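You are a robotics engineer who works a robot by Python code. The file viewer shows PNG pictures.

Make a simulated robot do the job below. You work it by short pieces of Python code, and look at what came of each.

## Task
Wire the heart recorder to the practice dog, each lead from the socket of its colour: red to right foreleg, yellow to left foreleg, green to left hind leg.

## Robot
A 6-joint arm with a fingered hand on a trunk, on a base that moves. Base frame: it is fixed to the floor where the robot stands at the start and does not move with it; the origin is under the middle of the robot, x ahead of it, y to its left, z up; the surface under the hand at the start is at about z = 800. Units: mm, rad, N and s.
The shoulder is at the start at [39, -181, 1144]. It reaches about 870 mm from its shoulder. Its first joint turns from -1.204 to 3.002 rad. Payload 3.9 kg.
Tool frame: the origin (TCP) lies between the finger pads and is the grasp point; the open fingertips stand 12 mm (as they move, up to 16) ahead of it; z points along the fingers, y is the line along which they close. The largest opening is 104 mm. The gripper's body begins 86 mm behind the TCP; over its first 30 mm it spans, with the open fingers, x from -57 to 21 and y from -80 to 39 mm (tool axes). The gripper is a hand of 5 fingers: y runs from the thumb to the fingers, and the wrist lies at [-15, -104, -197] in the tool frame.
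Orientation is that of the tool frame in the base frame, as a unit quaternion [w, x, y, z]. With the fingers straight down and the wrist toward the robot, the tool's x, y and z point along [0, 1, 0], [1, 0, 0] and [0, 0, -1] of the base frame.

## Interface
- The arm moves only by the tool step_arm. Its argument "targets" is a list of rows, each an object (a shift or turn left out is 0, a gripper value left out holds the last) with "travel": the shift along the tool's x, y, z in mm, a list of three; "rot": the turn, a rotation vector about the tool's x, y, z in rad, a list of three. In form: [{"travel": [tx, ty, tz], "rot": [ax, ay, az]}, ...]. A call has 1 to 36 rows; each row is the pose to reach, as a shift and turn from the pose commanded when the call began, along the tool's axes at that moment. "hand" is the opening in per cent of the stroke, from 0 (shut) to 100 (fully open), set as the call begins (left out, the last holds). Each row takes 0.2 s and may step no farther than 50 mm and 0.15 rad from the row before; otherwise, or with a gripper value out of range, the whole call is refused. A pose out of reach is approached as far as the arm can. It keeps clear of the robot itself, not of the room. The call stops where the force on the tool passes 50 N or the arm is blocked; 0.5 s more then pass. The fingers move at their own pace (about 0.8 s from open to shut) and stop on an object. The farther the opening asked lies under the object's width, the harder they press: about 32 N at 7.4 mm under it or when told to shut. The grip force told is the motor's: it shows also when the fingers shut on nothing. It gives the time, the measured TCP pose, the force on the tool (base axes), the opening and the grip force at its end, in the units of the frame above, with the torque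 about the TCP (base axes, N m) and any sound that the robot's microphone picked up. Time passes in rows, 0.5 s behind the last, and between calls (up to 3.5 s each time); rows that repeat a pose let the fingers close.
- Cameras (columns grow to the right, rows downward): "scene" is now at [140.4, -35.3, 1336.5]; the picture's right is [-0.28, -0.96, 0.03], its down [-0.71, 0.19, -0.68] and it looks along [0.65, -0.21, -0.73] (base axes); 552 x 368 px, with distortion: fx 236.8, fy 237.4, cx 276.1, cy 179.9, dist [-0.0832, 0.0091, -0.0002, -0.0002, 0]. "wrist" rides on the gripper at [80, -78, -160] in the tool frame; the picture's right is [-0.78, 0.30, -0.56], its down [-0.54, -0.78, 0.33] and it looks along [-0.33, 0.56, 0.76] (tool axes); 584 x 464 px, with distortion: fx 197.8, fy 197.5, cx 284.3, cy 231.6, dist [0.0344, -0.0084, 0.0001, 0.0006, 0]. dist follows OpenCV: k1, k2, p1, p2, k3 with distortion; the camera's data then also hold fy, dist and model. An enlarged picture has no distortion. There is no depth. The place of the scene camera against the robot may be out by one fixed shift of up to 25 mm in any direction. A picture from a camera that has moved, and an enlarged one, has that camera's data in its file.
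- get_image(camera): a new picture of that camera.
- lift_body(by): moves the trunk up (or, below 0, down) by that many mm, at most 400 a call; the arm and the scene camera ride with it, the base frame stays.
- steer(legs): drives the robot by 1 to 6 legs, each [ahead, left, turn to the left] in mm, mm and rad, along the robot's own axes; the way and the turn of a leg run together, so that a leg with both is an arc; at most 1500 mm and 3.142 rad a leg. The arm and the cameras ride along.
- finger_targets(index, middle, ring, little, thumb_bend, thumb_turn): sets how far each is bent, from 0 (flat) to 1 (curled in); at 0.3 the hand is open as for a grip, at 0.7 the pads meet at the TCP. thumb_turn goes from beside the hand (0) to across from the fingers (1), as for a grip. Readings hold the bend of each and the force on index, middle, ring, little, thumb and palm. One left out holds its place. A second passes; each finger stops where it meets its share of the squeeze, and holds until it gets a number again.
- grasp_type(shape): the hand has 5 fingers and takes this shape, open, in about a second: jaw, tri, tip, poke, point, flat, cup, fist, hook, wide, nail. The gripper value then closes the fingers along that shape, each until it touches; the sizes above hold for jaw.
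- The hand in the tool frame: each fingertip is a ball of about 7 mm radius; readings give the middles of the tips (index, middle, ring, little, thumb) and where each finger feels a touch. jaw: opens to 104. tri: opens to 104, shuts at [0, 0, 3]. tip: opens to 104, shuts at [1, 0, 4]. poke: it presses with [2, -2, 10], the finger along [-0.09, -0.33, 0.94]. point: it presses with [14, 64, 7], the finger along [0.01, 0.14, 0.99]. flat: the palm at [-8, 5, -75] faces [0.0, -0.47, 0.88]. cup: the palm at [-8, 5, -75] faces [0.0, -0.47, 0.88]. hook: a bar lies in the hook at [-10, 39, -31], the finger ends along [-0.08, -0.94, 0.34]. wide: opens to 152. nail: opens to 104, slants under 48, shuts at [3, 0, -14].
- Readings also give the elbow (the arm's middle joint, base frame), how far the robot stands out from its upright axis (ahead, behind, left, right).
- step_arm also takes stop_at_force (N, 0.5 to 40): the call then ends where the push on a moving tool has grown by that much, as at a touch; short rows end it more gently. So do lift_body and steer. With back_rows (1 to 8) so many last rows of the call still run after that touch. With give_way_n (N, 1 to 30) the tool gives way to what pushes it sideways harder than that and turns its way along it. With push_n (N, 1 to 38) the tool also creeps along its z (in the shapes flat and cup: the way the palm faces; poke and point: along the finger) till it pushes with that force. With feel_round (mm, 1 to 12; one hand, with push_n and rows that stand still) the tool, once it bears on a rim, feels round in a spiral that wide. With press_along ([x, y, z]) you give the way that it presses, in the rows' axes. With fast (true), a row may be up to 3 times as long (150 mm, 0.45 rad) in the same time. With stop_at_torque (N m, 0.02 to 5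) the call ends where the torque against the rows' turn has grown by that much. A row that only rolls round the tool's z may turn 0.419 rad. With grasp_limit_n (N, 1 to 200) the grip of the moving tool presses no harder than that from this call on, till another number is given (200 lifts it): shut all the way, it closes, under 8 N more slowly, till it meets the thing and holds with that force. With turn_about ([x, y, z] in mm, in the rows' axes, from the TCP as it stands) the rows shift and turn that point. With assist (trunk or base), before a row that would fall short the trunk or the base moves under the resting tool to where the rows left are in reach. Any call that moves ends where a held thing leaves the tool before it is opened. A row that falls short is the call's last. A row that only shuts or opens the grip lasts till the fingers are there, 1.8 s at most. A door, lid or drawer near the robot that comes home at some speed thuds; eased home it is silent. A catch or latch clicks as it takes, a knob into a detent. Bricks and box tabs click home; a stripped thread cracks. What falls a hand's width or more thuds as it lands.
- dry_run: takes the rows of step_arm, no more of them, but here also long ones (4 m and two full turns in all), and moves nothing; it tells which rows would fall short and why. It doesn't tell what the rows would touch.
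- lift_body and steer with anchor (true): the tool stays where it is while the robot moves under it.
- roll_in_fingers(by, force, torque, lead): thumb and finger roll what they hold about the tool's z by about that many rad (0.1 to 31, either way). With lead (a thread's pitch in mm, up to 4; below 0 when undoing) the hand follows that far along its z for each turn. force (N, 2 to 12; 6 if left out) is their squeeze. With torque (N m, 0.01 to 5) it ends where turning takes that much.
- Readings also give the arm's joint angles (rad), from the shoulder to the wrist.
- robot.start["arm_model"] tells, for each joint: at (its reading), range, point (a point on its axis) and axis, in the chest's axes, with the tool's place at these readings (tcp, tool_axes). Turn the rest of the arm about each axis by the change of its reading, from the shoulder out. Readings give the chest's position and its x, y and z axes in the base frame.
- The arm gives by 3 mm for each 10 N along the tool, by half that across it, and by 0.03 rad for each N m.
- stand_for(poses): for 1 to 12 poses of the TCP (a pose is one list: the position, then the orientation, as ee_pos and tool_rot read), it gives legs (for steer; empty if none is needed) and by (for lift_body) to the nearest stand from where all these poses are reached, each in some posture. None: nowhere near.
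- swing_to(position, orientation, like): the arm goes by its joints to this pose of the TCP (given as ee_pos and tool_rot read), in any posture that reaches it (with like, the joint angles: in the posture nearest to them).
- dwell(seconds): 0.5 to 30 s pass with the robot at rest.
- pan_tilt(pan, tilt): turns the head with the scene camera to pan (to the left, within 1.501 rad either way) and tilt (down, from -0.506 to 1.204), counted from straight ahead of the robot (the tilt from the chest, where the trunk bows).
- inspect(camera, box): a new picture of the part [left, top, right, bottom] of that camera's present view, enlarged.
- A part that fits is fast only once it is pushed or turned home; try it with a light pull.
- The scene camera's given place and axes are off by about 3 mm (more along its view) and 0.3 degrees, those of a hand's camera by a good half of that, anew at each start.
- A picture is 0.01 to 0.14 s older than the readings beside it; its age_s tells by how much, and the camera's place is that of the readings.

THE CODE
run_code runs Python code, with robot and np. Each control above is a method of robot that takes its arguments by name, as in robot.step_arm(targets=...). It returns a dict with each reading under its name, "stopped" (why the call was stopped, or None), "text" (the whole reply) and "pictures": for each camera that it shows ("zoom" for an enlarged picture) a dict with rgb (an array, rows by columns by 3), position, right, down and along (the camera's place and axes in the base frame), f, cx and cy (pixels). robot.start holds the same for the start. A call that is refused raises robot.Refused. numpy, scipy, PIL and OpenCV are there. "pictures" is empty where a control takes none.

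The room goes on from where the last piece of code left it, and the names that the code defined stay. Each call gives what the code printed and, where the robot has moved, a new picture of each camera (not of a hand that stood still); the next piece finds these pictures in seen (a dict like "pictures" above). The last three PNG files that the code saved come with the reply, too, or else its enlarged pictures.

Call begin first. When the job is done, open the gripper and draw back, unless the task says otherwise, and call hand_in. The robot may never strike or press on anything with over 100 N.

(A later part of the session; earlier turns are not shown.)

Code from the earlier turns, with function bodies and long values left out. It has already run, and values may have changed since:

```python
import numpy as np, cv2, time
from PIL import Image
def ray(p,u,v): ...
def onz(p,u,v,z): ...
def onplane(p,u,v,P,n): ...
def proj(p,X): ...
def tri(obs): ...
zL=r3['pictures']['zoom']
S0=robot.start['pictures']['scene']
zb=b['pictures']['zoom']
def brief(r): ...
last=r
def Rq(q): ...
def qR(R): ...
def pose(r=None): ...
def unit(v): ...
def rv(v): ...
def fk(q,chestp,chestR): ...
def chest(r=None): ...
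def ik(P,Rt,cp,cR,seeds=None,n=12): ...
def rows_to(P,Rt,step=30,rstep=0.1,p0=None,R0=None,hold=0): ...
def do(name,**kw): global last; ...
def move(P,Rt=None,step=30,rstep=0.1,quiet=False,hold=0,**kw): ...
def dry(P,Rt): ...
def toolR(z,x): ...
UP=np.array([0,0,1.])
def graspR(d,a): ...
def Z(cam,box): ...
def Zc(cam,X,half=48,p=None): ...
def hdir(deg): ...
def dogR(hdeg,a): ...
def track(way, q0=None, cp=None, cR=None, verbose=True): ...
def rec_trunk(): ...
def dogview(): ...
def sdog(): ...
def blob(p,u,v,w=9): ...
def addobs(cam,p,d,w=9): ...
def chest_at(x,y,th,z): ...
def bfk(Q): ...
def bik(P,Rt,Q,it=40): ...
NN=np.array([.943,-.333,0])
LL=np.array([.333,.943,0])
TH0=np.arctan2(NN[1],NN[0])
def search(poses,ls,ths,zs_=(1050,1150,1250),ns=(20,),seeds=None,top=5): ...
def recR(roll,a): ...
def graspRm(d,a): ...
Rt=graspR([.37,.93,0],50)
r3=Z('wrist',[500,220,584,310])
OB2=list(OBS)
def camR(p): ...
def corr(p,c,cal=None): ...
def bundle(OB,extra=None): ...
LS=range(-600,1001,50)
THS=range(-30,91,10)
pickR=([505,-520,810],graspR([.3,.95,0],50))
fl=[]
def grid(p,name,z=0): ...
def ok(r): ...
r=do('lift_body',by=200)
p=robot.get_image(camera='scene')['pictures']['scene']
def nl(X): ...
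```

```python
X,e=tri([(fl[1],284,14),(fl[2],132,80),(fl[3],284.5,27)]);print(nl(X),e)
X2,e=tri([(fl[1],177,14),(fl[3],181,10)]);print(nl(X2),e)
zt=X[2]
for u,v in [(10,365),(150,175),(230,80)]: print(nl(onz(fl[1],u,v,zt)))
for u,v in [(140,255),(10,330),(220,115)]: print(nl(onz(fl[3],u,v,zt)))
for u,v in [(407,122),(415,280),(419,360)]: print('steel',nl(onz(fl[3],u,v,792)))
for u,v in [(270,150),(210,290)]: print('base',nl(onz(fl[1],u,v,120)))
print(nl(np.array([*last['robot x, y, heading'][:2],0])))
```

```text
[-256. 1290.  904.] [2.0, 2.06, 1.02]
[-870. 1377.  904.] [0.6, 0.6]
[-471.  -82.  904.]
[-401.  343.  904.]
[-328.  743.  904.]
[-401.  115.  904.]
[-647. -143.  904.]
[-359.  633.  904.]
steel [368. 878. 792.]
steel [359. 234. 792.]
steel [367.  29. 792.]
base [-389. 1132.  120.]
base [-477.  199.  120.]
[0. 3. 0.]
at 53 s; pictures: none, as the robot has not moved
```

```python
def swing(P,R,like=None):
    kw=dict(position=[float(v) for v in P],orientation=qR(R))
    if like is not None: kw['like']=[float(v) for v in like]
    r=do('swing_to',**kw);brief(r);return r
def base():
    x,y,th=last['robot x, y, heading'];return np.array([x,y,0.]),th
def stand():
    b,th=base();return np.array([b@NN,b@LL,np.degrees(th-TH0),last['chest position'][2]]).round(1)
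def shift_to(n,l,**kw):
    b,th=base();d=rv([0,0,-th])@(NN*n+LL*l-b)
    r=do('steer',legs=[[float(d[0]),float(d[1]),0.]],**kw);brief(r);print('   stand',stand());return r
def turn_to(deg,**kw):
    b,th=base();r=do('steer',legs=[[0.,0.,float(TH0+np.radians(deg)-th)]],**kw);brief(r);print('   stand',stand());return r
def trunk_to(z,**kw):
    r=do('lift_body',by=float(z-last['chest position'][2]),**kw);brief(r);return r
def look(X):
    b,th=base();cp,cR=chest();d=cR.T@(np.array(X,float)-(cp+cR@[100,0,200]))
    return do('pan_tilt',pan=float(np.clip(np.arctan2(d[1],d[0]),-1.45,1.45)),tilt=float(np.clip(np.arctan2(-d[2],np.hypot(d[0],d[1])),-.4,1.15)))
r=swing([550,-320,1190],graspR([.37,.93,0],55),[0.536,0.771,0,1.892,0.93,-1.459,0.883])
if ok(r): r=turn_to(40)
if ok(r): r=shift_to(20,-400)
if ok(r): r=trunk_to(1250)
r=look([520,-400,800])
```

```text
stop None | t 56.5 pos [549.9, -319.9, 1189.6] q [-0.167, 0.79, 0.534, 0.249] F [0.2, 0.0, -0.3] T [-0.04, 0.0, 0.03] open 18.8 grip 0.0
   joints [-0.578, 2.155, 0.0, 1.864, 0.342, -0.045, 2.508] base [1.3, 2.4, 0.004] trunk [-453.0, 4.0] ff [0.0, 0.0, 0.1, 0.1, 0.1, 0.1]
stop None | t 58.2 pos [626.3, -106.9, 1190.5] q [-0.208, 0.683, 0.667, 0.215] F [0.4, 0.2, -0.8] T [-0.01, -0.03, 0.0] open 18.8 grip 0.1
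   joints [-0.578, 2.157, 0.0, 1.864, 0.344, -0.047, 2.508] base [-0.6, 2.1, 0.361] trunk [-456.0, 2.0] ff [0.0, 0.0, 0.1, 0.1, 0.0, 0.1]
   stand [  -1.3    1.8   40.1 1352.6]
stop None | t 62.4 pos [517.1, -489.6, 1190.6] q [-0.209, 0.681, 0.668, 0.215] F [-0.5, 0.1, 0.5] T [-0.01, 0.01, -0.01] open 18.8 grip 0.1
   joints [-0.578, 2.155, 0.0, 1.864, 0.344, -0.047, 2.508] base [-114.9, -384.6, 0.364] trunk [-455.0, 2.0] ff [0.1, 0.0, 0.1, 0.0, 0.0, 0.0]
   stand [  19.7 -400.9   40.3 1353.1]
stop None | t 64.3 pos [517.7, -489.7, 1087.7] q [-0.209, 0.681, 0.669, 0.215] F [0.5, 0.2, -1.3] T [0.02, 0.04, 0.02] open 18.8 grip 0.2
   joints [-0.503, 2.128, 0.0, 1.936, 0.567, -0.11, 2.269] base [-114.9, -384.6, 0.364] trunk [-352.0, 105.0] ff [0.1, 0.1, 0.1, 0.0, 0.1, 0.0]
at 67 s; pictures: scene, wrist
```

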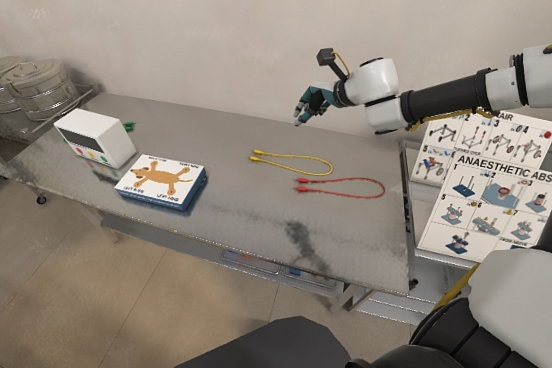

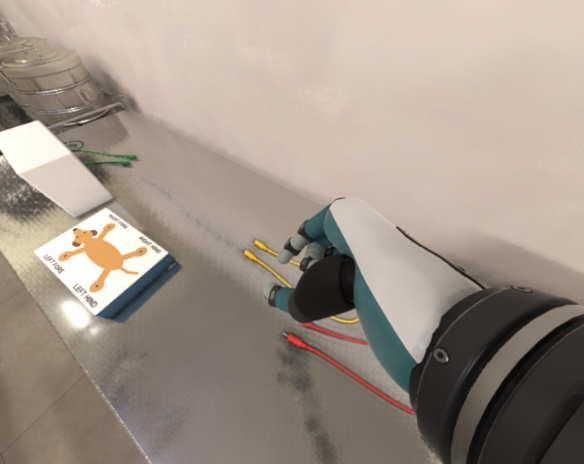

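```python
SB=seen['scene']
cp,cR=chest()
Rp=graspR([.19,.98,0],50)
sol=ik(np.array([520,-470,1000.]),Rp,cp,cR,n=20)
for q in sol: print(q)
def jpath(q1):
    q0=np.array(last['joint angles']);cp,cR=chest()
    for s in np.linspace(0,1,7):
        p,R,pts=fk(q0+(np.array(q1)-q0)*s,cp,cR);print('tcp',nl(p),'elbow',nl(pts[3]),'wrist',nl(pts[5]))
qb=min(sol,key=lambda q:np.abs(q-[.2,.5,0,1.7,.5,-1,.95]).sum());jpath(qb)
print('brochure top-left',tri([(S0,492,81),(SB,433,113)]), nl(onz(SB,416,247,800)))
```

```text
[ 0.335  0.841  0.     1.669 -2.206  1.03  -2.273]
[ 0.314  0.541  0.     1.964  0.573 -1.271  1.026]
tcp [ 648. -286. 1090.] elbow [ 424. -666. 1383.] wrist [ 587. -437. 1243.]
tcp [ 695. -339. 1105.] elbow [ 409. -726. 1324.] wrist [ 593. -487. 1238.]
tcp [ 720. -381. 1096.] elbow [ 392. -758. 1249.] wrist [ 593. -518. 1219.]
tcp [ 727. -400. 1069.] elbow [ 378. -758. 1167.] wrist [ 589. -527. 1192.]
tcp [ 717. -387. 1035.] elbow [ 367. -726. 1089.] wrist [ 584. -513. 1164.]
tcp [ 690. -341. 1008.] elbow [ 357. -667. 1025.] wrist [ 576. -476. 1145.]
tcp [ 647. -270. 1000.] elbow [ 347. -586.  984.] wrist [ 564. -422. 1141.]
brochure top-left (array([ 632.577, -959.897, 1028.981]), [23.77, 23.77]) [ 514. -699.  800.]
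at 67 s; pictures: none, as the robot has not moved
```

```python
r=trunk_to(1345)
cp,cR=chest()
sol=ik(np.array([520,-470,1100.]),Rp,cp,cR,seeds=[qb]);print(sol);jpath(sol[0])
r=swing([520,-470,1100],Rp,sol[0])
if ok(r) and last['joint angles'][1]<1: r=trunk_to(1250)
r=look([520,-400,800])
```

```text
stop None | t 68.3 pos [518.2, -491.2, 1182.2] q [-0.21, 0.681, 0.668, 0.214] F [-1.1, -0.5, 1.1] T [-0.01, 0.0, 0.02] open 18.8 grip 0.1
   joints [-0.579, 2.154, 0.0, 1.862, 0.333, -0.047, 2.517] base [-114.9, -384.6, 0.364] trunk [-450.0, 8.0] ff [0.0, 0.0, 0.1, 0.0, 0.0, 0.0]
[array([ 0.312,  0.51 ,  0.   ,  1.939,  0.556, -1.284,  1.004])]
tcp [ 650. -288. 1186.] elbow [ 425. -662. 1483.] wrist [ 589. -439. 1339.]
tcp [ 706. -346. 1211.] elbow [ 408. -728. 1426.] wrist [ 596. -495. 1337.]
tcp [ 737. -398. 1207.] elbow [ 389. -764. 1350.] wrist [ 596. -531. 1318.]
tcp [ 745. -423. 1178.] elbow [ 373. -765. 1266.] wrist [ 591. -541. 1289.]
tcp [ 732. -409. 1137.] elbow [ 362. -731. 1186.] wrist [ 585. -525. 1260.]
tcp [ 699. -354. 1106.] elbow [ 354. -667. 1121.] wrist [ 577. -483. 1242.]
tcp [ 647. -270. 1100.] elbow [ 345. -580. 1082.] wrist [ 564. -422. 1241.]
stop None | t 72.6 pos [520.8, -470.8, 1099.1] q [-0.217, 0.726, 0.597, 0.264] F [-0.4, 0.4, -0.3] T [0.01, -0.01, -0.03] open 18.8 grip 0.2
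   joints [0.326, 0.497, 0.0, 1.943, 0.541, -1.304, 1.002] base [-114.9, -384.6, 0.364] trunk [-450.0, 8.0] ff [0.0, 0.0, 0.1, 0.0, 0.0, 0.1]
stop None | t 74.4 pos [521.0, -470.2, 1005.0] q [-0.217, 0.725, 0.598, 0.264] F [0.5, 0.2, 0.6] T [0.01, 0.01, -0.01] open 18.8 grip 0.0
   joints [0.328, 0.524, 0.0, 1.974, 0.555, -1.3, 1.026] base [-114.9, -384.6, 0.364] trunk [-354.0, 103.0] ff [0.0, 0.0, 0.1, 0.0, 0.1, 0.0]
at 75 s; pictures: scene, wrist
```

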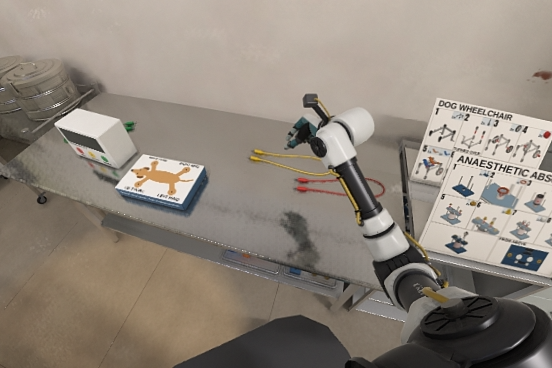

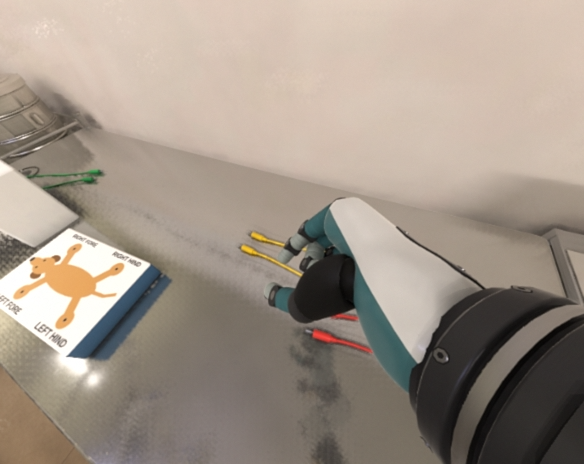

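```python
cab=[(274,243),(320,241),(380,240),(430,238),(465,233),(481,222),(483,210),(470,196),(440,186),(410,183),(380,186),(340,197),(300,209),(260,215)]
C=np.array([onz(zL,u,v,795) for u,v in cab]);print('cable length',np.linalg.norm(np.diff(C,axis=0),axis=1).sum())
track([([480,-590,880],Rp),([500,-525,810],Rp)])
r=move([480,-590,880],Rp)
def img(c='wrist'): return robot.get_image(camera=c)['pictures'][c]
ra=Zc('wrist',[515,-520,805]); rb=Zc('scene',[515,-520,805],half=46)
```

```text
cable length 576.8764529332141
[ 480. -590.  880.] q [-0.186  0.921  0.     1.84   0.81  -0.611  1.055] margin 0.54 jump 0.12 low elbow 992
[ 500. -525.  810.] q [ 0.044  0.514  0.     1.637  0.658 -0.739  0.771] margin 0.73 jump 0.16 low elbow 964
stop None | t 77.1 pos [478.2, -589.9, 880.0] q [-0.217, 0.725, 0.598, 0.264] F [1.5, -1.0, 0.2] T [0.0, -0.01, 0.02] open 18.8 grip 0.0
   joints [-0.194, 0.922, 0.0, 1.861, 0.778, -0.621, 1.084] base [-114.9, -384.6, 0.364] trunk [-354.0, 103.0] ff [0.0, 0.1, 0.0, 0.0, 0.0, 0.1]
   >> joints allow a turn about the tool's z of: [1.571, -0.349]
at 77 s; pictures: scene, wrist, 089_zoom.png, 091_zoom.png
```

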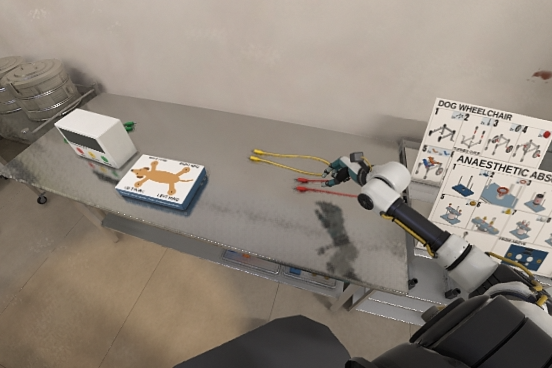

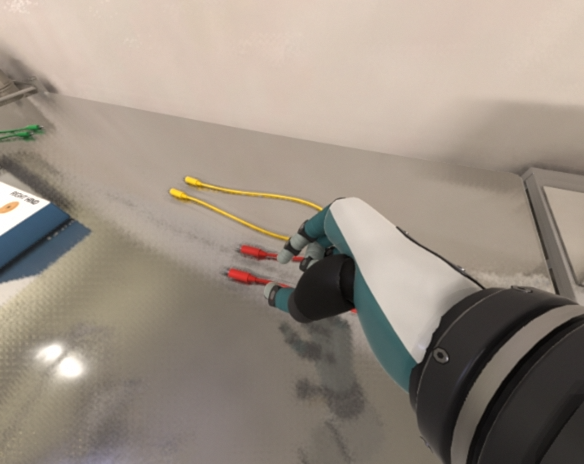

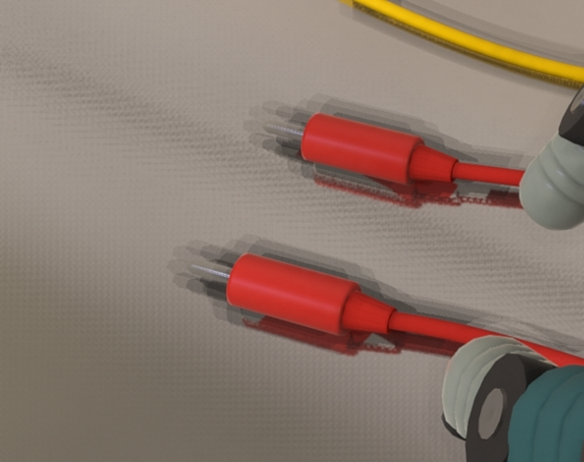

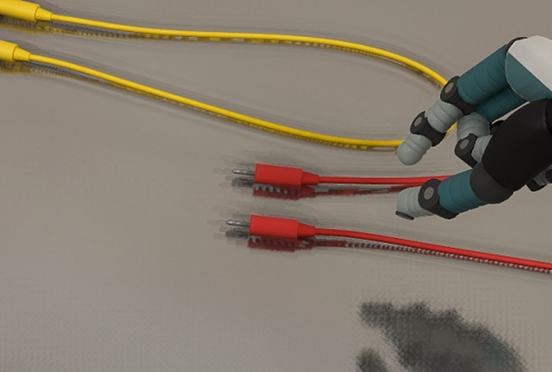

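```python
P,R=pose()
FT=[('w',ra,P+R@last['fingertips'][0],557,193),('s',rb,P+R@last['fingertips'][0],410,154),('s',rb,P+R@last['fingertips'][4],409,203)]
for c,p,X,u,v in FT: print(c,proj(p,X),u,v)
OB3=OB2+[('w',ra,'rt1',267,126),('w',ra,'rt2',189,267),('w',ra,'re1',455,170),('w',ra,'re2',391,320),
 ('s',rb,'rt1',232,171),('s',rb,'rt2',226,222),('s',rb,'re1',318,179),('s',rb,'re2',314,231),('w',r3,'rt1',290,111),('w',r3,'rt2',428,312)]
def extra(cal,X):
    res=[]
    for c,p,Y,u,v in FT:
        q=corr(p,c,cal);res+=list((proj(q,Y)-[u,v])/p['f']*np.linalg.norm(Y-q['position'])/.7)
    for k in ['tip1','tip2','end1','end2','rt1','rt2','re1','re2']: res.append((X[k][2]-805.5)/1.)
    return res
cal,XX=bundle(OB3,extra)
for c,p,n,u,v in OB3:
    q=corr(p,c,cal);print(c,n,((proj(q,XX[n])-[u,v])/p['f']*np.linalg.norm(XX[n]-q['position'])).round(1),end=' | ')
print()
for u,v in [(189,267),(391,320)]: print(onz(ra,u,v,805.5),onz(corr(ra,'w',cal),u,v,805.5))
```

```text
w [556.646 166.945] 557 193
s [419.602 123.871] 410 154
s [419.998 171.959] 409 203
rms 1.2655675427282247 {'w': array([-1.695, -3.432,  2.72 ,  0.002,  0.006,  0.002]), 's': array([-2.343, -0.749,  2.851, -0.002,  0.001, -0.001]), 'sb': array([12.023, -8.104, 11.61 ])}
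LF [524.97   27.018 843.269]
LH [485.787 -96.74  844.016]
RF [620.086  -2.703 843.016]
RH [ 580.919 -126.369  843.518]
end1 [ 689.905 -400.441  805.991]
end2 [ 653.227 -385.065  806.079]
re1 [ 538.768 -555.564  806.032]
re2 [ 499.65 -547.31  806.15]
rt1 [ 548.995 -505.392  805.389]
rt2 [ 509.749 -496.936  805.161]
tip1 [ 708.938 -352.219  805.819]
tip2 [ 671.797 -336.973  805.746]
s RF [ 0.1 -0. ] | s RH [ 0.2 -0.1] | s LF [0.  0.1] | s LH [0.3 0. ] | s RF [ 0.2 -0.2] | s RH [ 0.  -0.1] | s LF [ 0.3 -0.2] | s LH [ 0.2 -0.2] | s RF [-0.4 -0.3] | s RH [-0.  -0.3] | s LF [-0.3  0. ] | s LH [ 0.1 -0. ] | w RF [0.1 0.4] | w RH [-0.4  0.4] | w LH [-0.5 -0.3] | w RF [ 1.1 -1.6] | w RH [ 0.8 -1.6] | w LF [ 1.5 -2.3] | w LH [ 1.2 -2.1] | w RF [-1.7  0. ] | w RH [-1.4  0.1] | w LF [-1.8  0. ] | w LH [-1.5  0.2] | w RF [0.7 1. ] | w RH [0.5 0.7] | w LF [1.3 0.9] | w LH [1.  0.7] | w RF [-0.6  0.9] | w RH [0.1 0.6] | w LF [-1.1  1.7] | w LH [-0.1  1.4] | w tip1 [0.3 0.2] | w tip1 [-0.  -0.1] | s tip1 [-0.3  0. ] | w tip2 [0.2 0.2] | w tip2 [-0.  -0.1] | s tip2 [-0.2  0. ] | w end1 [-0.   0.3] | w end1 [ 0.  -0.2] | s end1 [-0.  -0.1] | w end2 [-0.4  0.1] | w end2 [ 0.1 -0.3] | s end2 [0.3 0.3] | w rt1 [-0.1 -0.5] | w rt2 [ 0.2 -0.5] | w re1 [ 0.2 -0.3] | w re2 [ 0.2 -0.2] | s rt1 [ 0.2 -0.2] | s rt2 [-0.4  0.4] | s re1 [-0.1  0.3] | s re2 [-0.1  0.4] | w rt1 [-0.   0.4] | w rt2 [0.1 0.1] | 
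[ 503.888 -497.654  805.5  ] [ 509.108 -497.024  805.5  ]
[ 494.708 -547.793  805.5  ] [ 499.715 -547.035  805.5  ]
at 77 s; pictures: none, as the robot has not moved
```

```python
CAL=cal
def W(p): return corr(p,'w')
def S(p): return corr(p,'s')
def goto(P,Rt,tol=0.8,**kw):
    r=move(P,Rt,quiet=True,**kw)
    kw.pop('hand',None)
    if ok(r) and np.linalg.norm(pose()[0]-P)>tol*2: r=move(P,Rt,quiet=True,**kw)
    brief(r);return r
tip=np.array([509.4,-497,805.5]);end=np.array([499.7,-547.2,805.5])
d=unit(tip-end);G=tip-30*d;Rp=graspR(d,50);PG=G-Rp@[0,-0.7,3.3];print(G,PG)
r=goto(PG+[0,0,50],Rp,hand=23)
r=goto(PG+[0,0,18],Rp,step=8)
def show(p,c,name,pts=(),lines=()):
    q=corr(p,c);im=p['rgb'].copy()
    for X in pts:
        u,v=proj(q,X);cv2.drawMarker(im,(int(round(u)),int(round(v))),(0,255,255),cv2.MARKER_CROSS,9,1)
    for A,B in lines:
        cv2.line(im,tuple(int(round(t)) for t in proj(q,A)),tuple(int(round(t)) for t in proj(q,B)),(0,80,255),1,cv2.LINE_AA)
    Image.fromarray(im).save(name)
def tips():
    P,R=pose();return [P+R@last['fingertips'][i] for i in (0,4)]
a1=Zc('wrist',G);a2=Zc('scene',G,half=46)
show(a1,'w','a1.png',[tip,end,G]+tips());show(a2,'s','a2.png',[tip,end,G]+tips());print(tips())
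```

```text
[ 503.708 -526.455  805.5  ] [ 503.993 -528.671  808.028]
stop None | t 78.2 pos [503.5, -529.6, 858.3] q [-0.218, 0.725, 0.598, 0.263] F [0.1, 0.4, -0.5] T [0.01, 0.0, -0.02] open 21.8 grip 0.0
   joints [0.047, 0.59, 0.0, 1.763, 0.644, -0.838, 0.89] base [-114.9, -384.6, 0.364] trunk [-354.0, 103.0] ff [0.0, 0.1, 0.1, 0.0, 0.0, 0.0]
   >> joints allow a turn about the tool's z of: [1.745, -1.92]
stop None | t 80.3 pos [503.1, -530.0, 824.8] q [-0.217, 0.725, 0.598, 0.264] F [0.0, 0.1, 0.2] T [-0.01, 0.01, -0.02] open 21.8 grip 0.1
   joints [0.047, 0.541, 0.0, 1.677, 0.649, -0.775, 0.812] base [-114.9, -384.6, 0.364] trunk [-354.0, 103.0] ff [0.1, 0.1, 0.0, 0.0, 0.0, 0.0]
   >> joints allow a turn about the tool's z of: [2.443, -1.571]
[array([ 521.885, -530.859,  821.243]), array([ 484.102, -523.981,  821.737])]
at 80 s; pictures: scene, wrist, a1.png, a2.png
```

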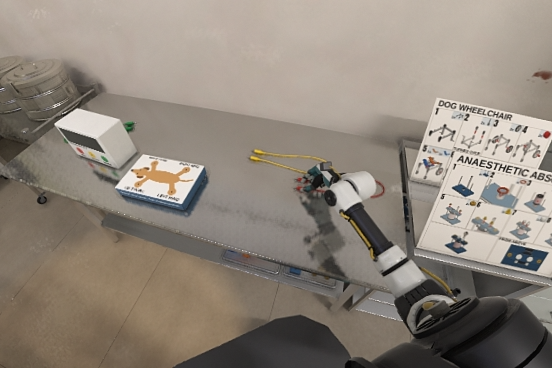

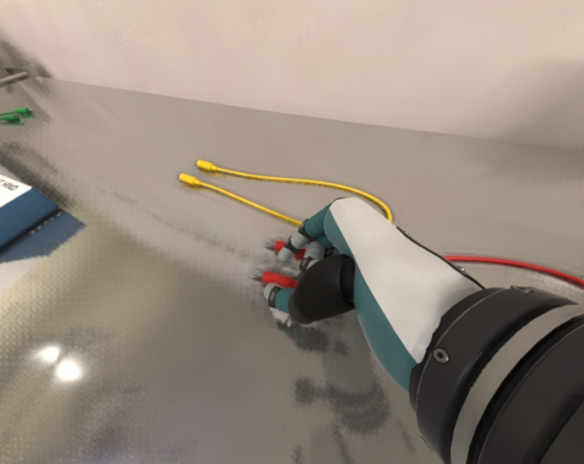

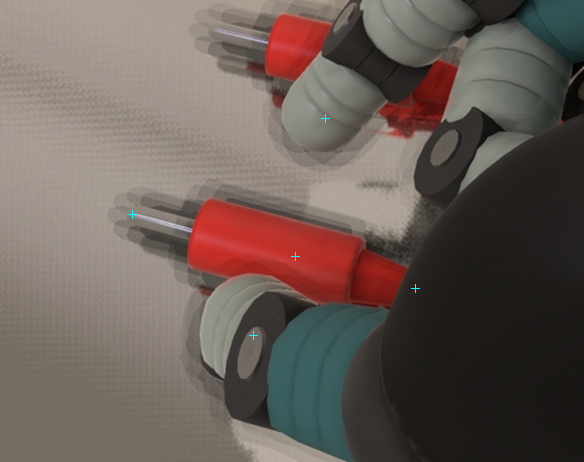

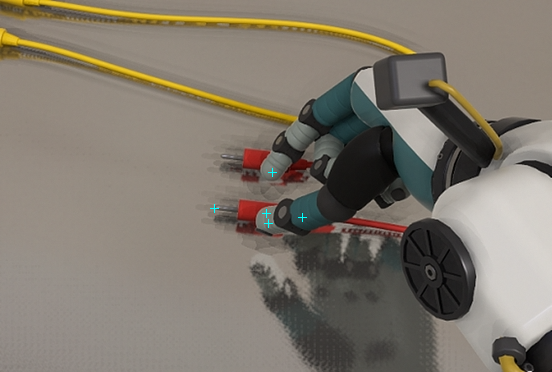

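```python
r=move(PG+[0,0,-1],Rp,step=2,stop_at_force=3)
print(tips(),last['fingertips'])
r=do('step_arm',targets=[{}]*8,hand=0,grasp_limit_n=10);brief(r)
print(tips(),last['fingertips'],last['bend'])
a1=Zc('wrist',G);a2=Zc('scene',G,half=46)
show(a1,'w','a1.png',[tip,end,G]+tips());show(a2,'s','a2.png',[tip,end,G]+tips())
```

```text
stop stopped in row 9: the force on the tool changed by as much as was asked; the commanded pose now lies on the row's line, as far along as the tool got | t 82.6 pos [504.6, -528.7, 811.4] q [-0.218, 0.725, 0.598, 0.263] F [0.3, 0.8, -0.4] T [0.04, 0.0, -0.02] open 25.2 grip 0.1
   joints [0.056, 0.518, 0.0, 1.641, 0.653, -0.756, 0.778] base [-114.9, -384.6, 0.364] trunk [-355.0, 102.0] ff [0.0, 0.0, 0.0, 0.0, 0.1, 0.0]
   >> joints allow a turn about the tool's z of: [2.443, -1.571]
   >> stopped in row 9: the force on the tool changed by as much as was asked; the commanded pose now lies on the row's line, as far along as the tool got
[array([ 523.376, -529.54 ,  807.793]), array([ 485.589, -522.698,  808.389])] [[-0.2, 18.6, 4.5], [-9.8, -3.2, -47.1], [-25.3, -6.9, -55.1], [-37.0, -8.2, -62.3], [-0.2, -19.8, 3.8]]
stop None | t 85.1 pos [503.7, -527.9, 813.0] q [-0.217, 0.725, 0.598, 0.264] F [1.0, 0.1, 0.5] T [0.0, 0.0, 0.0] open 4.1 grip 10.0
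   joints [0.056, 0.52, 0.0, 1.642, 0.653, -0.754, 0.778] base [-114.9, -384.6, 0.364] trunk [-355.0, 102.0] ff [9.4, 0.0, 0.0, 0.0, 8.5, 0.0]
   >> mean force: [-0.17, -0.09, 0.5]
   >> touch: [[0.3, 4.1, 4.9], -, -, -, [-1.1, -6.9, 5.3]]
   >> joints allow a turn about the tool's z of: [2.443, -1.571]
[array([ 512.046, -525.85 ,  811.2  ]), array([ 491.965, -523.817,  811.34 ])] [[1.6, 7.8, 3.7], [-8.9, -2.1, -59.0], [-25.7, -4.8, -65.0], [-36.8, -6.0, -69.9], [0.3, -12.3, 2.4]] [0.67, 1.0, 1.0, 1.0, 0.67, 1.0]
at 85 s; pictures: scene, wrist, a1.png, a2.png
```

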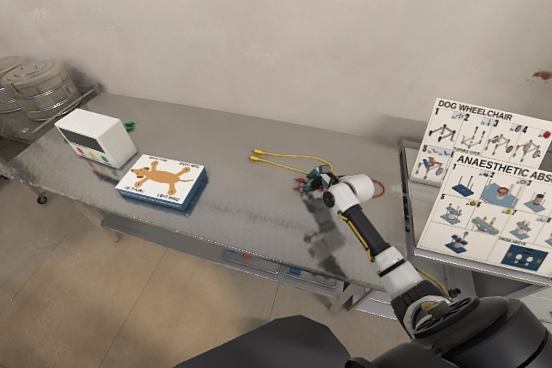

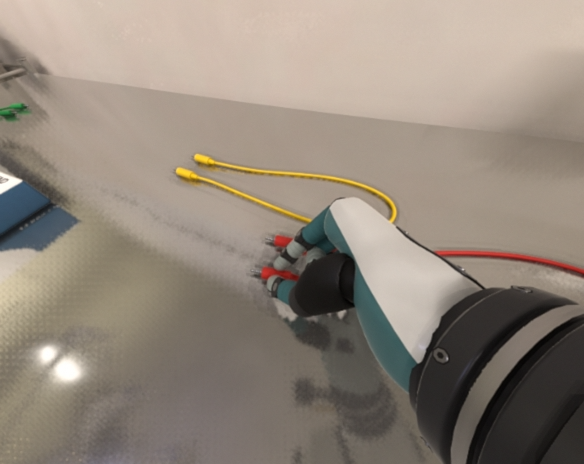

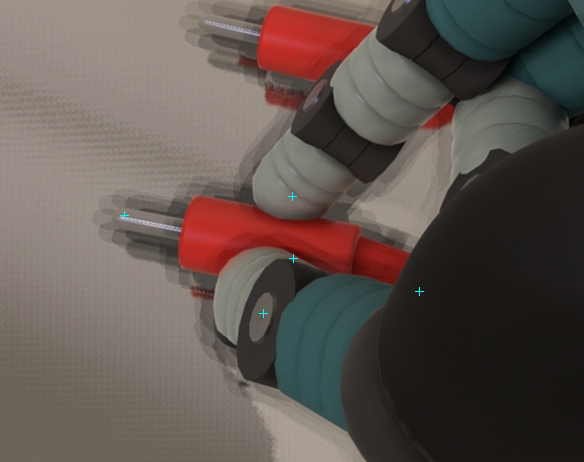

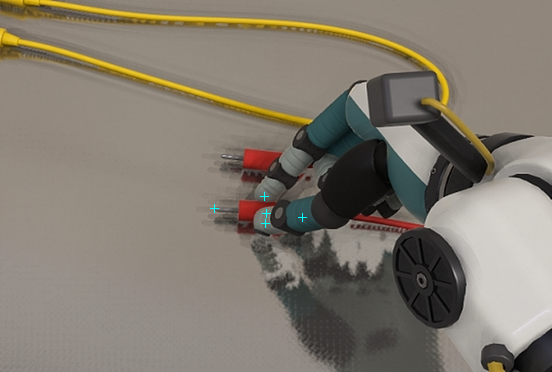

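```python
r=do('step_arm',targets=[{}]*4,hand=20);brief(r)
dn=(Rp.T@-UP).tolist()
r=do('step_arm',targets=[{}]*12,push_n=4,press_along=dn);brief(r);print(tips(),last['fingertips'])
```

```text
stop None | t 86.8 pos [503.8, -528.8, 813.4] q [-0.218, 0.725, 0.598, 0.263] F [0.1, -0.7, 0.6] T [0.05, 0.02, 0.01] open 21.0 grip 0.1
   joints [0.056, 0.518, 0.0, 1.641, 0.651, -0.754, 0.778] base [-114.9, -384.6, 0.364] trunk [-355.0, 102.0] ff [0.1, 0.1, 0.0, 0.1, 0.0, 0.0]
   >> mean force: [0.13, -0.01, 0.72]
   >> joints allow a turn about the tool's z of: [2.443, -1.571]
stop None | t 89.4 pos [503.8, -528.5, 813.2] q [-0.218, 0.724, 0.597, 0.266] F [-0.6, 0.9, 4.5] T [0.06, 0.1, -0.04] open 22.0 grip 0.2
   joints [0.056, 0.518, 0.0, 1.635, 0.66, -0.747, 0.773] base [-114.9, -384.6, 0.364] trunk [-355.0, 102.0] ff [0.0, 0.0, 0.0, 0.1, 5.2, 0.0]
   >> mean force: [-0.51, -0.04, 3.96]
   >> touch: [-, -, -, -, [-4.8, -20.0, 11.4]]
   >> joints allow a turn about the tool's z of: [2.443, -1.571]
[array([ 520.623, -529.509,  810.139]), array([ 487.344, -523.044,  810.713])] [[-0.3, 16.7, 3.8], [-9.8, -4.0, -47.1], [-25.1, -7.2, -55.1], [-36.2, -7.8, -62.4], [0.1, -17.2, 3.3]]
at 89 s; pictures: scene, wrist
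```

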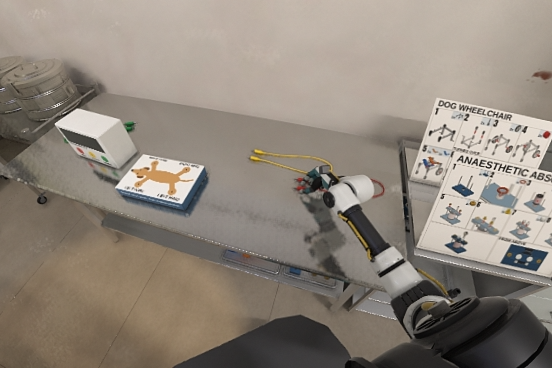

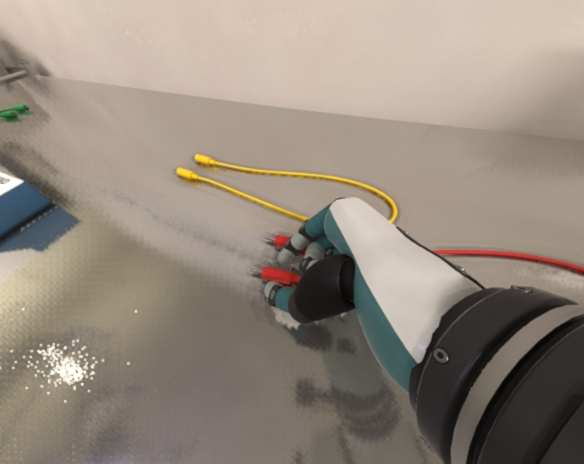

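```python
Rp2=rv(d*np.radians(6))@Rp
PG2=G-Rp2@[0,-1.3,4.5]
r=move([PG2[0],PG2[1],816],Rp2,step=3,rstep=.04)
dn=(Rp2.T@-UP).tolist()
r=do('step_arm',targets=[{}]*10,push_n=3,press_along=dn);brief(r);print(tips(),last['fingertips'])
r=do('step_arm',targets=[{}]*8,hand=0,grasp_limit_n=12);brief(r)
print(tips(),last['fingertips'],last['bend'])
a1=Zc('wrist',G);a2=Zc('scene',G,half=46)
```

```text
stop None | t 90.5 pos [506.6, -529.3, 812.8] q [-0.255, 0.734, 0.585, 0.232] F [-1.0, 0.3, 2.5] T [-0.02, -0.02, 0.01] open 18.4 grip 0.1
   joints [0.106, 0.541, 0.0, 1.613, 0.724, -0.866, 0.787] base [-114.9, -384.6, 0.364] trunk [-355.0, 102.0] ff [2.3, 0.0, 0.0, 0.0, 0.0, 0.0]
   >> touch: [[-4.3, 17.3, 10.9], -, -, -, -]
   >> joints allow a turn about the tool's z of: [2.094, -1.396]
stop None | t 92.7 pos [503.9, -529.7, 814.6] q [-0.257, 0.735, 0.584, 0.231] F [-0.7, -0.2, 3.0] T [-0.02, -0.06, -0.03] open 20.8 grip 0.0
   joints [0.106, 0.541, 0.0, 1.614, 0.728, -0.873, 0.791] base [-114.9, -384.6, 0.364] trunk [-355.0, 102.0] ff [2.3, 0.0, 0.0, 0.0, 0.0, 0.1]
   >> mean force: [0.12, 0.2, 2.89]
   >> touch: [[-4.5, 18.8, 10.8], -, -, -, -]
   >> joints allow a turn about the tool's z of: [2.094, -1.396]
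[array([ 521.517, -530.262,  810.042]), array([ 486.071, -524.256,  814.365])] [[0.4, 17.8, 3.8], [-9.8, -4.0, -47.1], [-25.1, -7.2, -55.1], [-36.2, -7.8, -62.4], [0.1, -18.4, 3.0]]
stop None | t 95.3 pos [505.3, -529.6, 812.5] q [-0.258, 0.735, 0.584, 0.229] F [-1.2, 1.5, 1.7] T [0.04, 0.0, -0.02] open 7.7 grip 9.5
   joints [0.11, 0.539, 0.0, 1.609, 0.728, -0.873, 0.787] base [-114.9, -384.6, 0.364] trunk [-355.0, 102.0] ff [7.5, 0.0, 0.0, 0.0, 8.4, 0.0]
   >> mean force: [-0.28, -0.07, 1.67]
   >> touch: [[0.1, 4.7, 4.9], -, -, -, [-1.1, -6.3, 4.9]]
   >> joints allow a turn about the tool's z of: [2.094, -1.396]
[array([ 514.145, -528.262,  809.715]), array([ 495.273, -525.662,  811.44 ])] [[1.1, 8.7, 3.3], [-8.2, -1.7, -58.0], [-25.4, -4.4, -64.7], [-37.4, -6.3, -70.4], [0.1, -10.4, 3.0]] [0.69, 1.0, 1.0, 1.0, 0.67, 1.0]
at 95 s; pictures: scene, wrist, 115_zoom.png, 117_zoom.png
```

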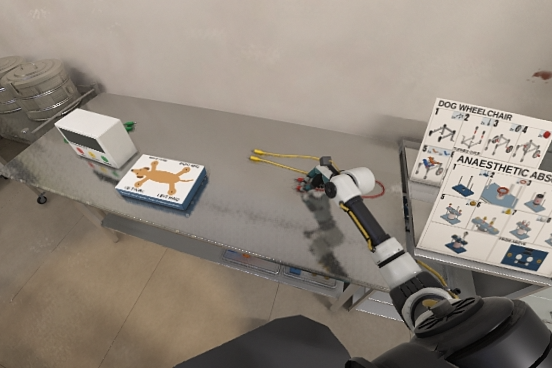

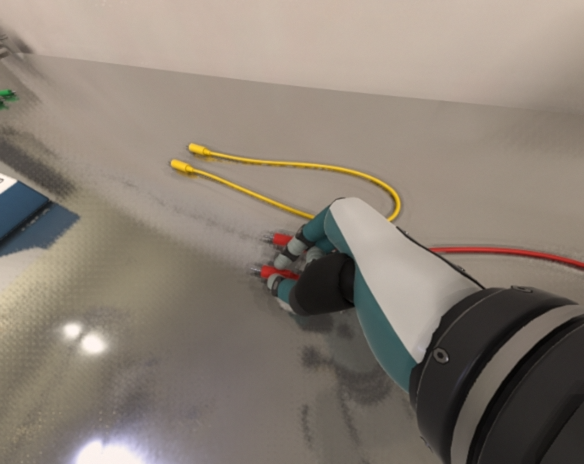

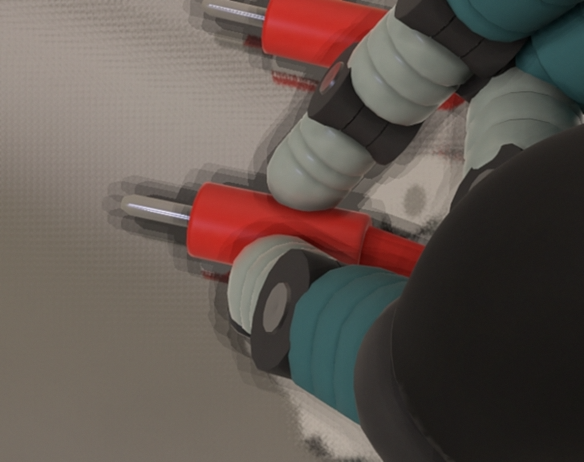

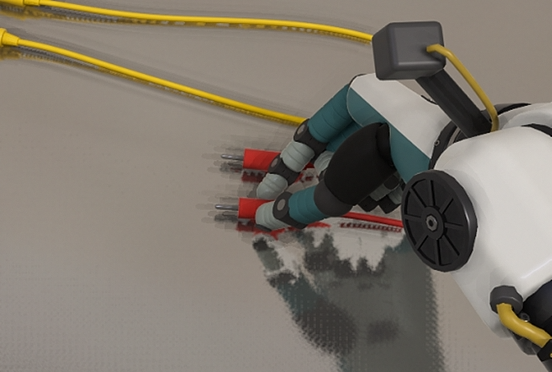

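```python
P,R=pose()
r=move(P+[0,0,25],R,step=4,hold=3)
print(last['fingertips'],last['bend'])
G1=pose()[0]
a1=Zc('wrist',G1);a2=Zc('scene',G1,half=46)
```

```text
stop None | t 97.4 pos [506.2, -528.6, 836.8] q [-0.258, 0.735, 0.584, 0.229] F [0.1, -0.1, -0.3] T [-0.02, -0.01, 0.01] open 7.0 grip 8.9
   joints [0.103, 0.576, 0.0, 1.676, 0.728, -0.915, 0.845] base [-114.9, -384.6, 0.364] trunk [-355.0, 102.0] ff [7.4, 0.0, 0.0, 0.0, 7.2, 0.0]
   >> mean force: [0.16, 0.07, 0.02]
   >> touch: [[0.1, 4.3, 5.1], -, -, -, [-0.9, -4.6, 4.4]]
   >> joints allow a turn about the tool's z of: [1.92, -1.571]
[[1.1, 8.7, 3.3], [-8.2, -1.7, -58.0], [-25.1, -4.0, -65.3], [-37.4, -5.4, -72.1], [1.3, -10.3, 2.8]] [0.68, 1.0, 1.0, 1.0, 0.68, 1.0]
at 97 s; pictures: scene, wrist, 121_zoom.png, 123_zoom.png
```

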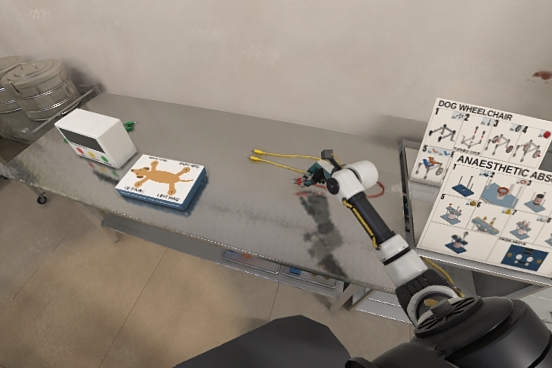

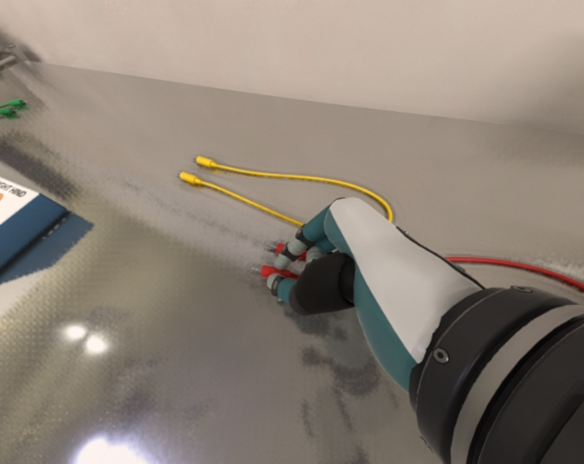

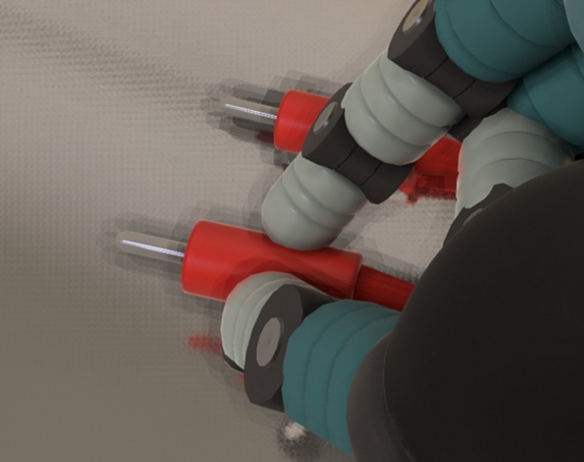

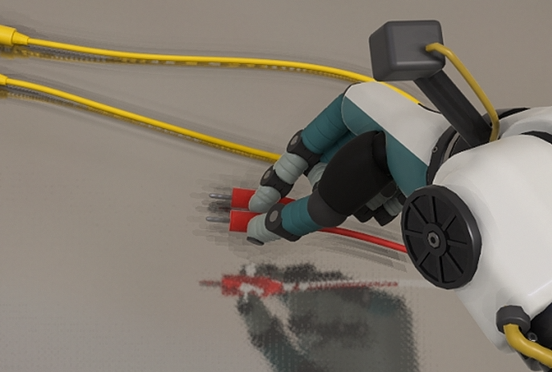

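```python
def big(p,box,s=4,name='b.png'):
    x0,y0,x1,y1=box;im=cv2.resize(p['rgb'][y0:y1,x0:x1],None,fx=s,fy=s,interpolation=cv2.INTER_CUBIC)
    for x in range(x0+(-x0)%20,x1,20): cv2.line(im,(int((x-x0+.5)*s),0),(int((x-x0+.5)*s),8),(255,255,0));cv2.putText(im,str(x),(int((x-x0)*s)-10,20),0,.4,(255,255,0))
    for y in range(y0+(-y0)%20,y1,20): cv2.line(im,(0,int((y-y0+.5)*s)),(8,int((y-y0+.5)*s)),(255,255,0));cv2.putText(im,str(y),(10,int((y-y0)*s)+6),0,.4,(255,255,0))
    Image.fromarray(im).save(name)
def plugmodel(T,D,cam):
    # outline segments of pin, body, relief as seen from cam
    D=unit(D);n=unit(np.cross(D,T-cam));m=np.cross(n,D);L=[]
    for s0,s1,r0,r1 in [(0,14,2,2),(14,42,6.5,6.5),(42,52,4.5,3)]:
        for sg in(1,-1): L.append((T-s0*D+sg*r0*n,T-s1*D+sg*r1*n))
    for s in (14,42):
        c=[T-s*D+6.5*(np.cos(t)*n+np.sin(t)*m) for t in np.linspace(0,2*np.pi,17)]
        L+=list(zip(c[:-1],c[1:]))
    L.append((T-2*n,T+2*n));return L
def overlay(p,c,T,D,name,half=130,pts=()):
    q=corr(p,c);s=3 if half<=130 else 2;u,v=proj(q,T-20*unit(D));H,Wd=p['rgb'].shape[:2]
    x0=int(np.clip(u-half,0,max(0,Wd-2*half)));y0=int(np.clip(v-half*.75,0,max(0,H-1.5*half)))
    im=cv2.resize(p['rgb'][y0:y0+int(1.5*half),x0:x0+2*half],None,fx=s,fy=s,interpolation=cv2.INTER_CUBIC)
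    f=lambda X:tuple(int(round(t)) for t in (proj(q,X)-[x0,y0]+.5)*s-.5)
    for A,B in plugmodel(T,D,q['position']): cv2.line(im,f(A),f(B),(0,255,255),1,cv2.LINE_AA)
    for X in pts: cv2.drawMarker(im,f(X),(255,0,255),cv2.MARKER_CROSS,13,1)
    Image.fromarray(im).save(name)
P,R=pose()
T,e=tri([(W(a1),119,239),(S(a2),207,219)]);print(T,e,R.T@(T-P))
print('axis at pinch',R.T@(T-30*d-P))
overlay(a1,'w',T,d,'a1.png',half=170,pts=tips());overlay(a2,'s',T,d,'a2.png',half=90,pts=tips())
```

```text
[ 509.047 -497.728  831.922] [0.46, 0.46] [20.345 -2.387 23.778]
axis at pinch [-2.669 -2.495  4.533]
at 97 s; pictures: a1.png, a2.png
```

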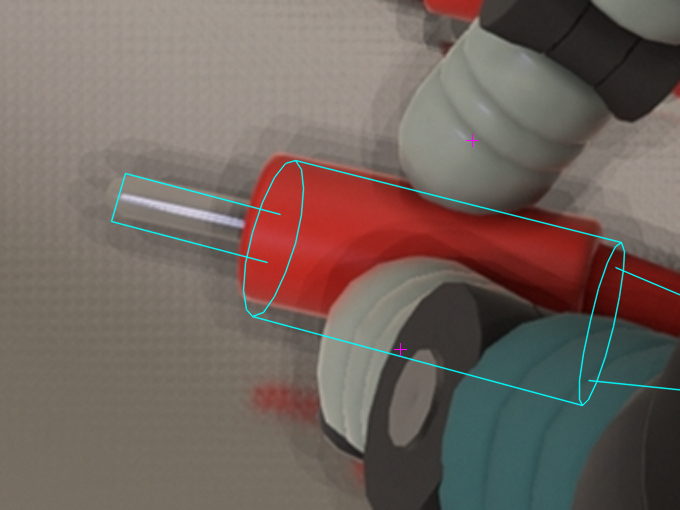

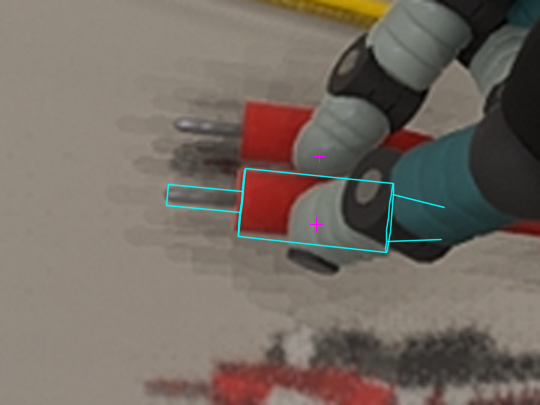

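```python
P,R=pose()
r=move([P[0],P[1],818],R,step=4,hold=1)
r=do('step_arm',targets=[{}]*8,hand=0,grasp_limit_n=20);brief(r)
print(last['fingertips'],last['bend'])
G1=pose()[0]
a1=Zc('wrist',G1)
```

```text
stop None | t 98.8 pos [506.9, -528.4, 818.3] q [-0.258, 0.735, 0.584, 0.229] F [0.8, -0.2, -0.3] T [-0.02, 0.01, -0.03] open 7.0 grip 9.5
   joints [0.106, 0.548, 0.0, 1.63, 0.726, -0.883, 0.803] base [-114.9, -384.6, 0.364] trunk [-355.0, 102.0] ff [7.4, 0.1, 0.0, 0.0, 7.2, 0.0]
   >> touch: [[-0.2, 4.8, 5.3], -, -, -, [-0.8, -4.5, 4.8]]
   >> joints allow a turn about the tool's z of: [2.269, -1.396]
stop stopped in row 6: the held thing left the tool; the commanded pose is now the measured one | t 100.3 pos [506.8, -528.6, 818.6] q [-0.258, 0.735, 0.584, 0.229] F [-0.4, 0.0, 0.7] T [-0.01, 0.01, -0.04] open 4.1 grip 10.4
   joints [0.105, 0.548, 0.0, 1.63, 0.726, -0.883, 0.805] base [-114.9, -384.6, 0.364] trunk [-355.0, 102.0] ff [0.0, 0.0, 0.0, 0.0, 0.0, 0.1]
   >> mean force: [-0.03, 0.07, 0.08]
   >> joints allow a turn about the tool's z of: [2.094, -1.396]
   >> stopped in row 6: the held thing left the tool; the commanded pose is now the measured one
[[2.1, 5.4, 2.8], [-7.9, -3.6, -51.3], [-25.3, -6.3, -59.4], [-36.7, -7.5, -65.9], [1.3, -4.8, 2.0]] [0.71, 0.96, 0.98, 0.99, 0.72, 1.0]
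at 100 s; pictures: scene, wrist, 128_zoom.png
```

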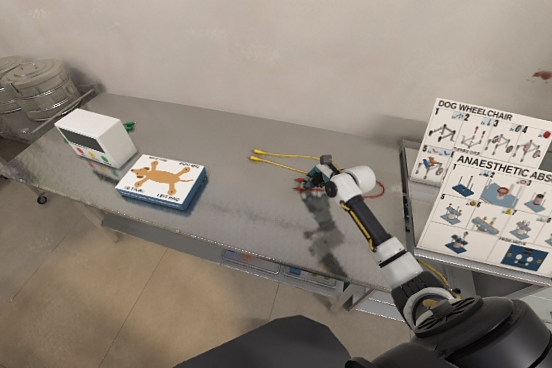

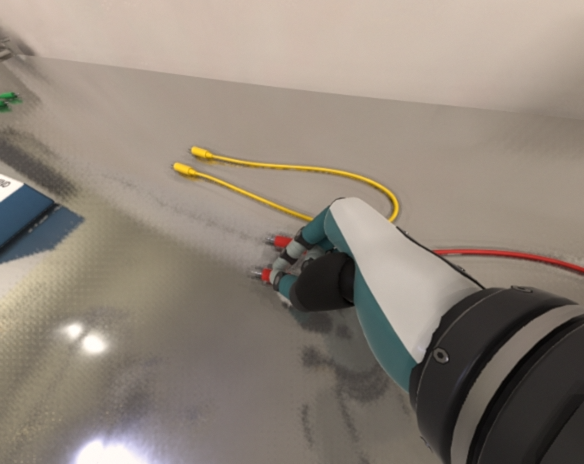

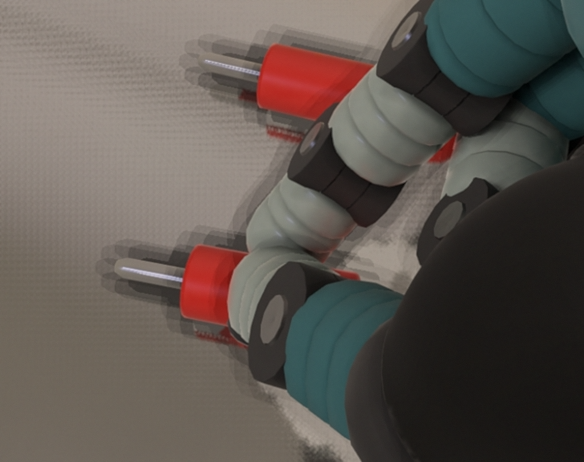

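```python
r=do('step_arm',targets=[{}]*3,hand=18)
P,R=pose()
r=move(P+[0,0,40],R,step=10)
Rn=graspR(d,65)
r=move([505,-520,920],Rn)
r=do('grasp_type',shape='nail')
for h in [50,40,30,22,15,10,6]:
    r=do('step_arm',targets=[{}]*4,hand=h,grasp_limit_n=10);print(h,r['opening'],r['bend'],r['fingertips'])
r=do('step_arm',targets=[{}]*4,hand=13)
G1=pose()[0]
a1=Zc('wrist',G1+[0,0,15]);a2=Zc('scene',G1,half=46)
```

```text
stop None | t 102.6 pos [504.6, -528.0, 859.8] q [-0.258, 0.735, 0.584, 0.229] F [-0.3, 0.2, 0.5] T [0.02, 0.04, -0.02] open 18.4 grip 0.0
   joints [0.101, 0.607, 0.0, 1.735, 0.726, -0.955, 0.897] base [-114.9, -384.6, 0.364] trunk [-355.0, 102.0] ff [0.1, 0.0, 0.1, 0.0, 0.1, 0.0]
   >> joints allow a turn about the tool's z of: [1.571, -1.745]
stop None | t 103.6 pos [506.0, -522.1, 918.4] q [-0.136, 0.754, 0.62, 0.168] F [0.2, 0.5, 0.6] T [-0.02, -0.02, 0.0] open 18.4 grip 0.1
   joints [0.209, 0.508, 0.0, 1.899, 0.401, -1.285, 0.864] base [-114.9, -384.6, 0.364] trunk [-355.0, 102.0] ff [0.0, 0.1, 0.0, 0.0, 0.1, 0.1]
   >> joints allow a turn about the tool's z of: [1.222, -2.443]
50 52.5 [0.58, 0.94, 0.96, 0.97, 0.38, 1.0] [[1.0, 32.2, -11.2], [-9.4, -2.8, -48.6], [-25.5, -6.7, -57.0], [-35.7, -8.5, -62.6], [-0.7, -32.1, -11.2]]
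40 41.7 [0.63, 0.93, 0.95, 0.96, 0.42, 1.0] [[1.8, 27.2, -13.7], [-9.2, -2.8, -46.9], [-25.2, -6.9, -54.3], [-35.8, -7.8, -62.6], [0.3, -27.5, -14.6]]
30 32.2 [0.7, 0.93, 0.95, 0.96, 0.5, 1.0] [[2.0, 22.4, -14.3], [-9.4, -3.8, -47.4], [-25.2, -6.9, -54.3], [-36.7, -8.0, -61.2], [2.1, -23.9, -14.4]]
22 23.4 [0.71, 0.93, 0.95, 0.96, 0.5, 1.0] [[2.9, 19.2, -13.2], [-9.4, -3.8, -47.4], [-25.1, -7.4, -56.3], [-36.8, -8.2, -62.0], [3.3, -19.3, -14.6]]
15 15.7 [0.73, 0.93, 0.95, 0.96, 0.5, 1.0] [[2.7, 16.0, -13.2], [-9.4, -3.8, -47.4], [-24.9, -7.2, -55.0], [-36.3, -7.8, -62.0], [3.6, -16.4, -14.9]]
10 10.9 [0.74, 0.93, 0.95, 0.96, 0.5, 1.0] [[3.3, 13.9, -14.6], [-8.8, -3.4, -47.9], [-24.9, -7.2, -55.0], [-36.3, -7.8, -62.0], [1.7, -12.9, -14.9]]
6 6.0 [0.74, 0.93, 0.95, 0.96, 0.5, 1.0] [[2.6, 10.7, -12.8], [-8.6, -3.5, -47.9], [-25.3, -6.9, -56.3], [-36.3, -7.8, -62.0], [3.5, -11.2, -15.2]]
at 117 s; pictures: scene, wrist, 143_zoom.png, 145_zoom.png
```

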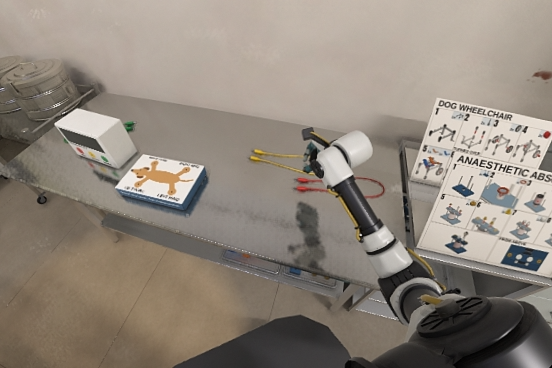

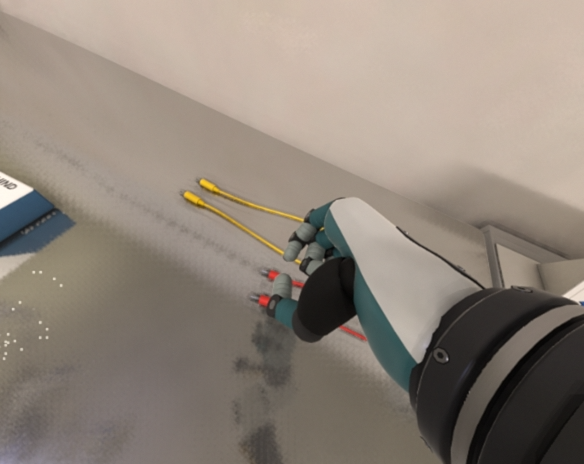

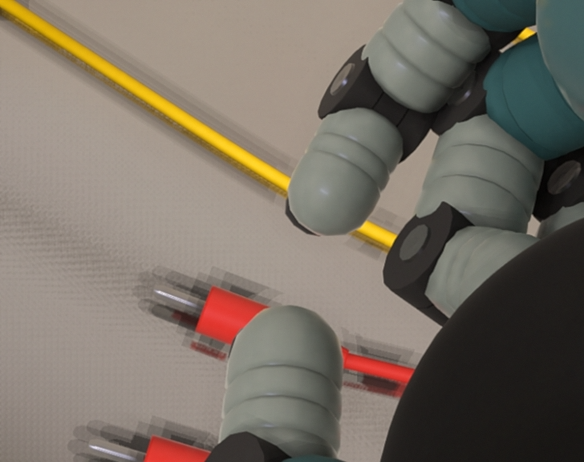

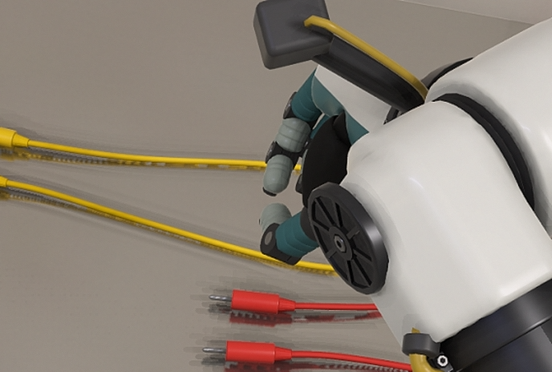

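```python
b1=Zc('wrist',[503,-522,807]);b2=Zc('scene',[503,-522,807],half=46)
```

```text
at 117 s; pictures: 148_zoom.png, 150_zoom.png
```

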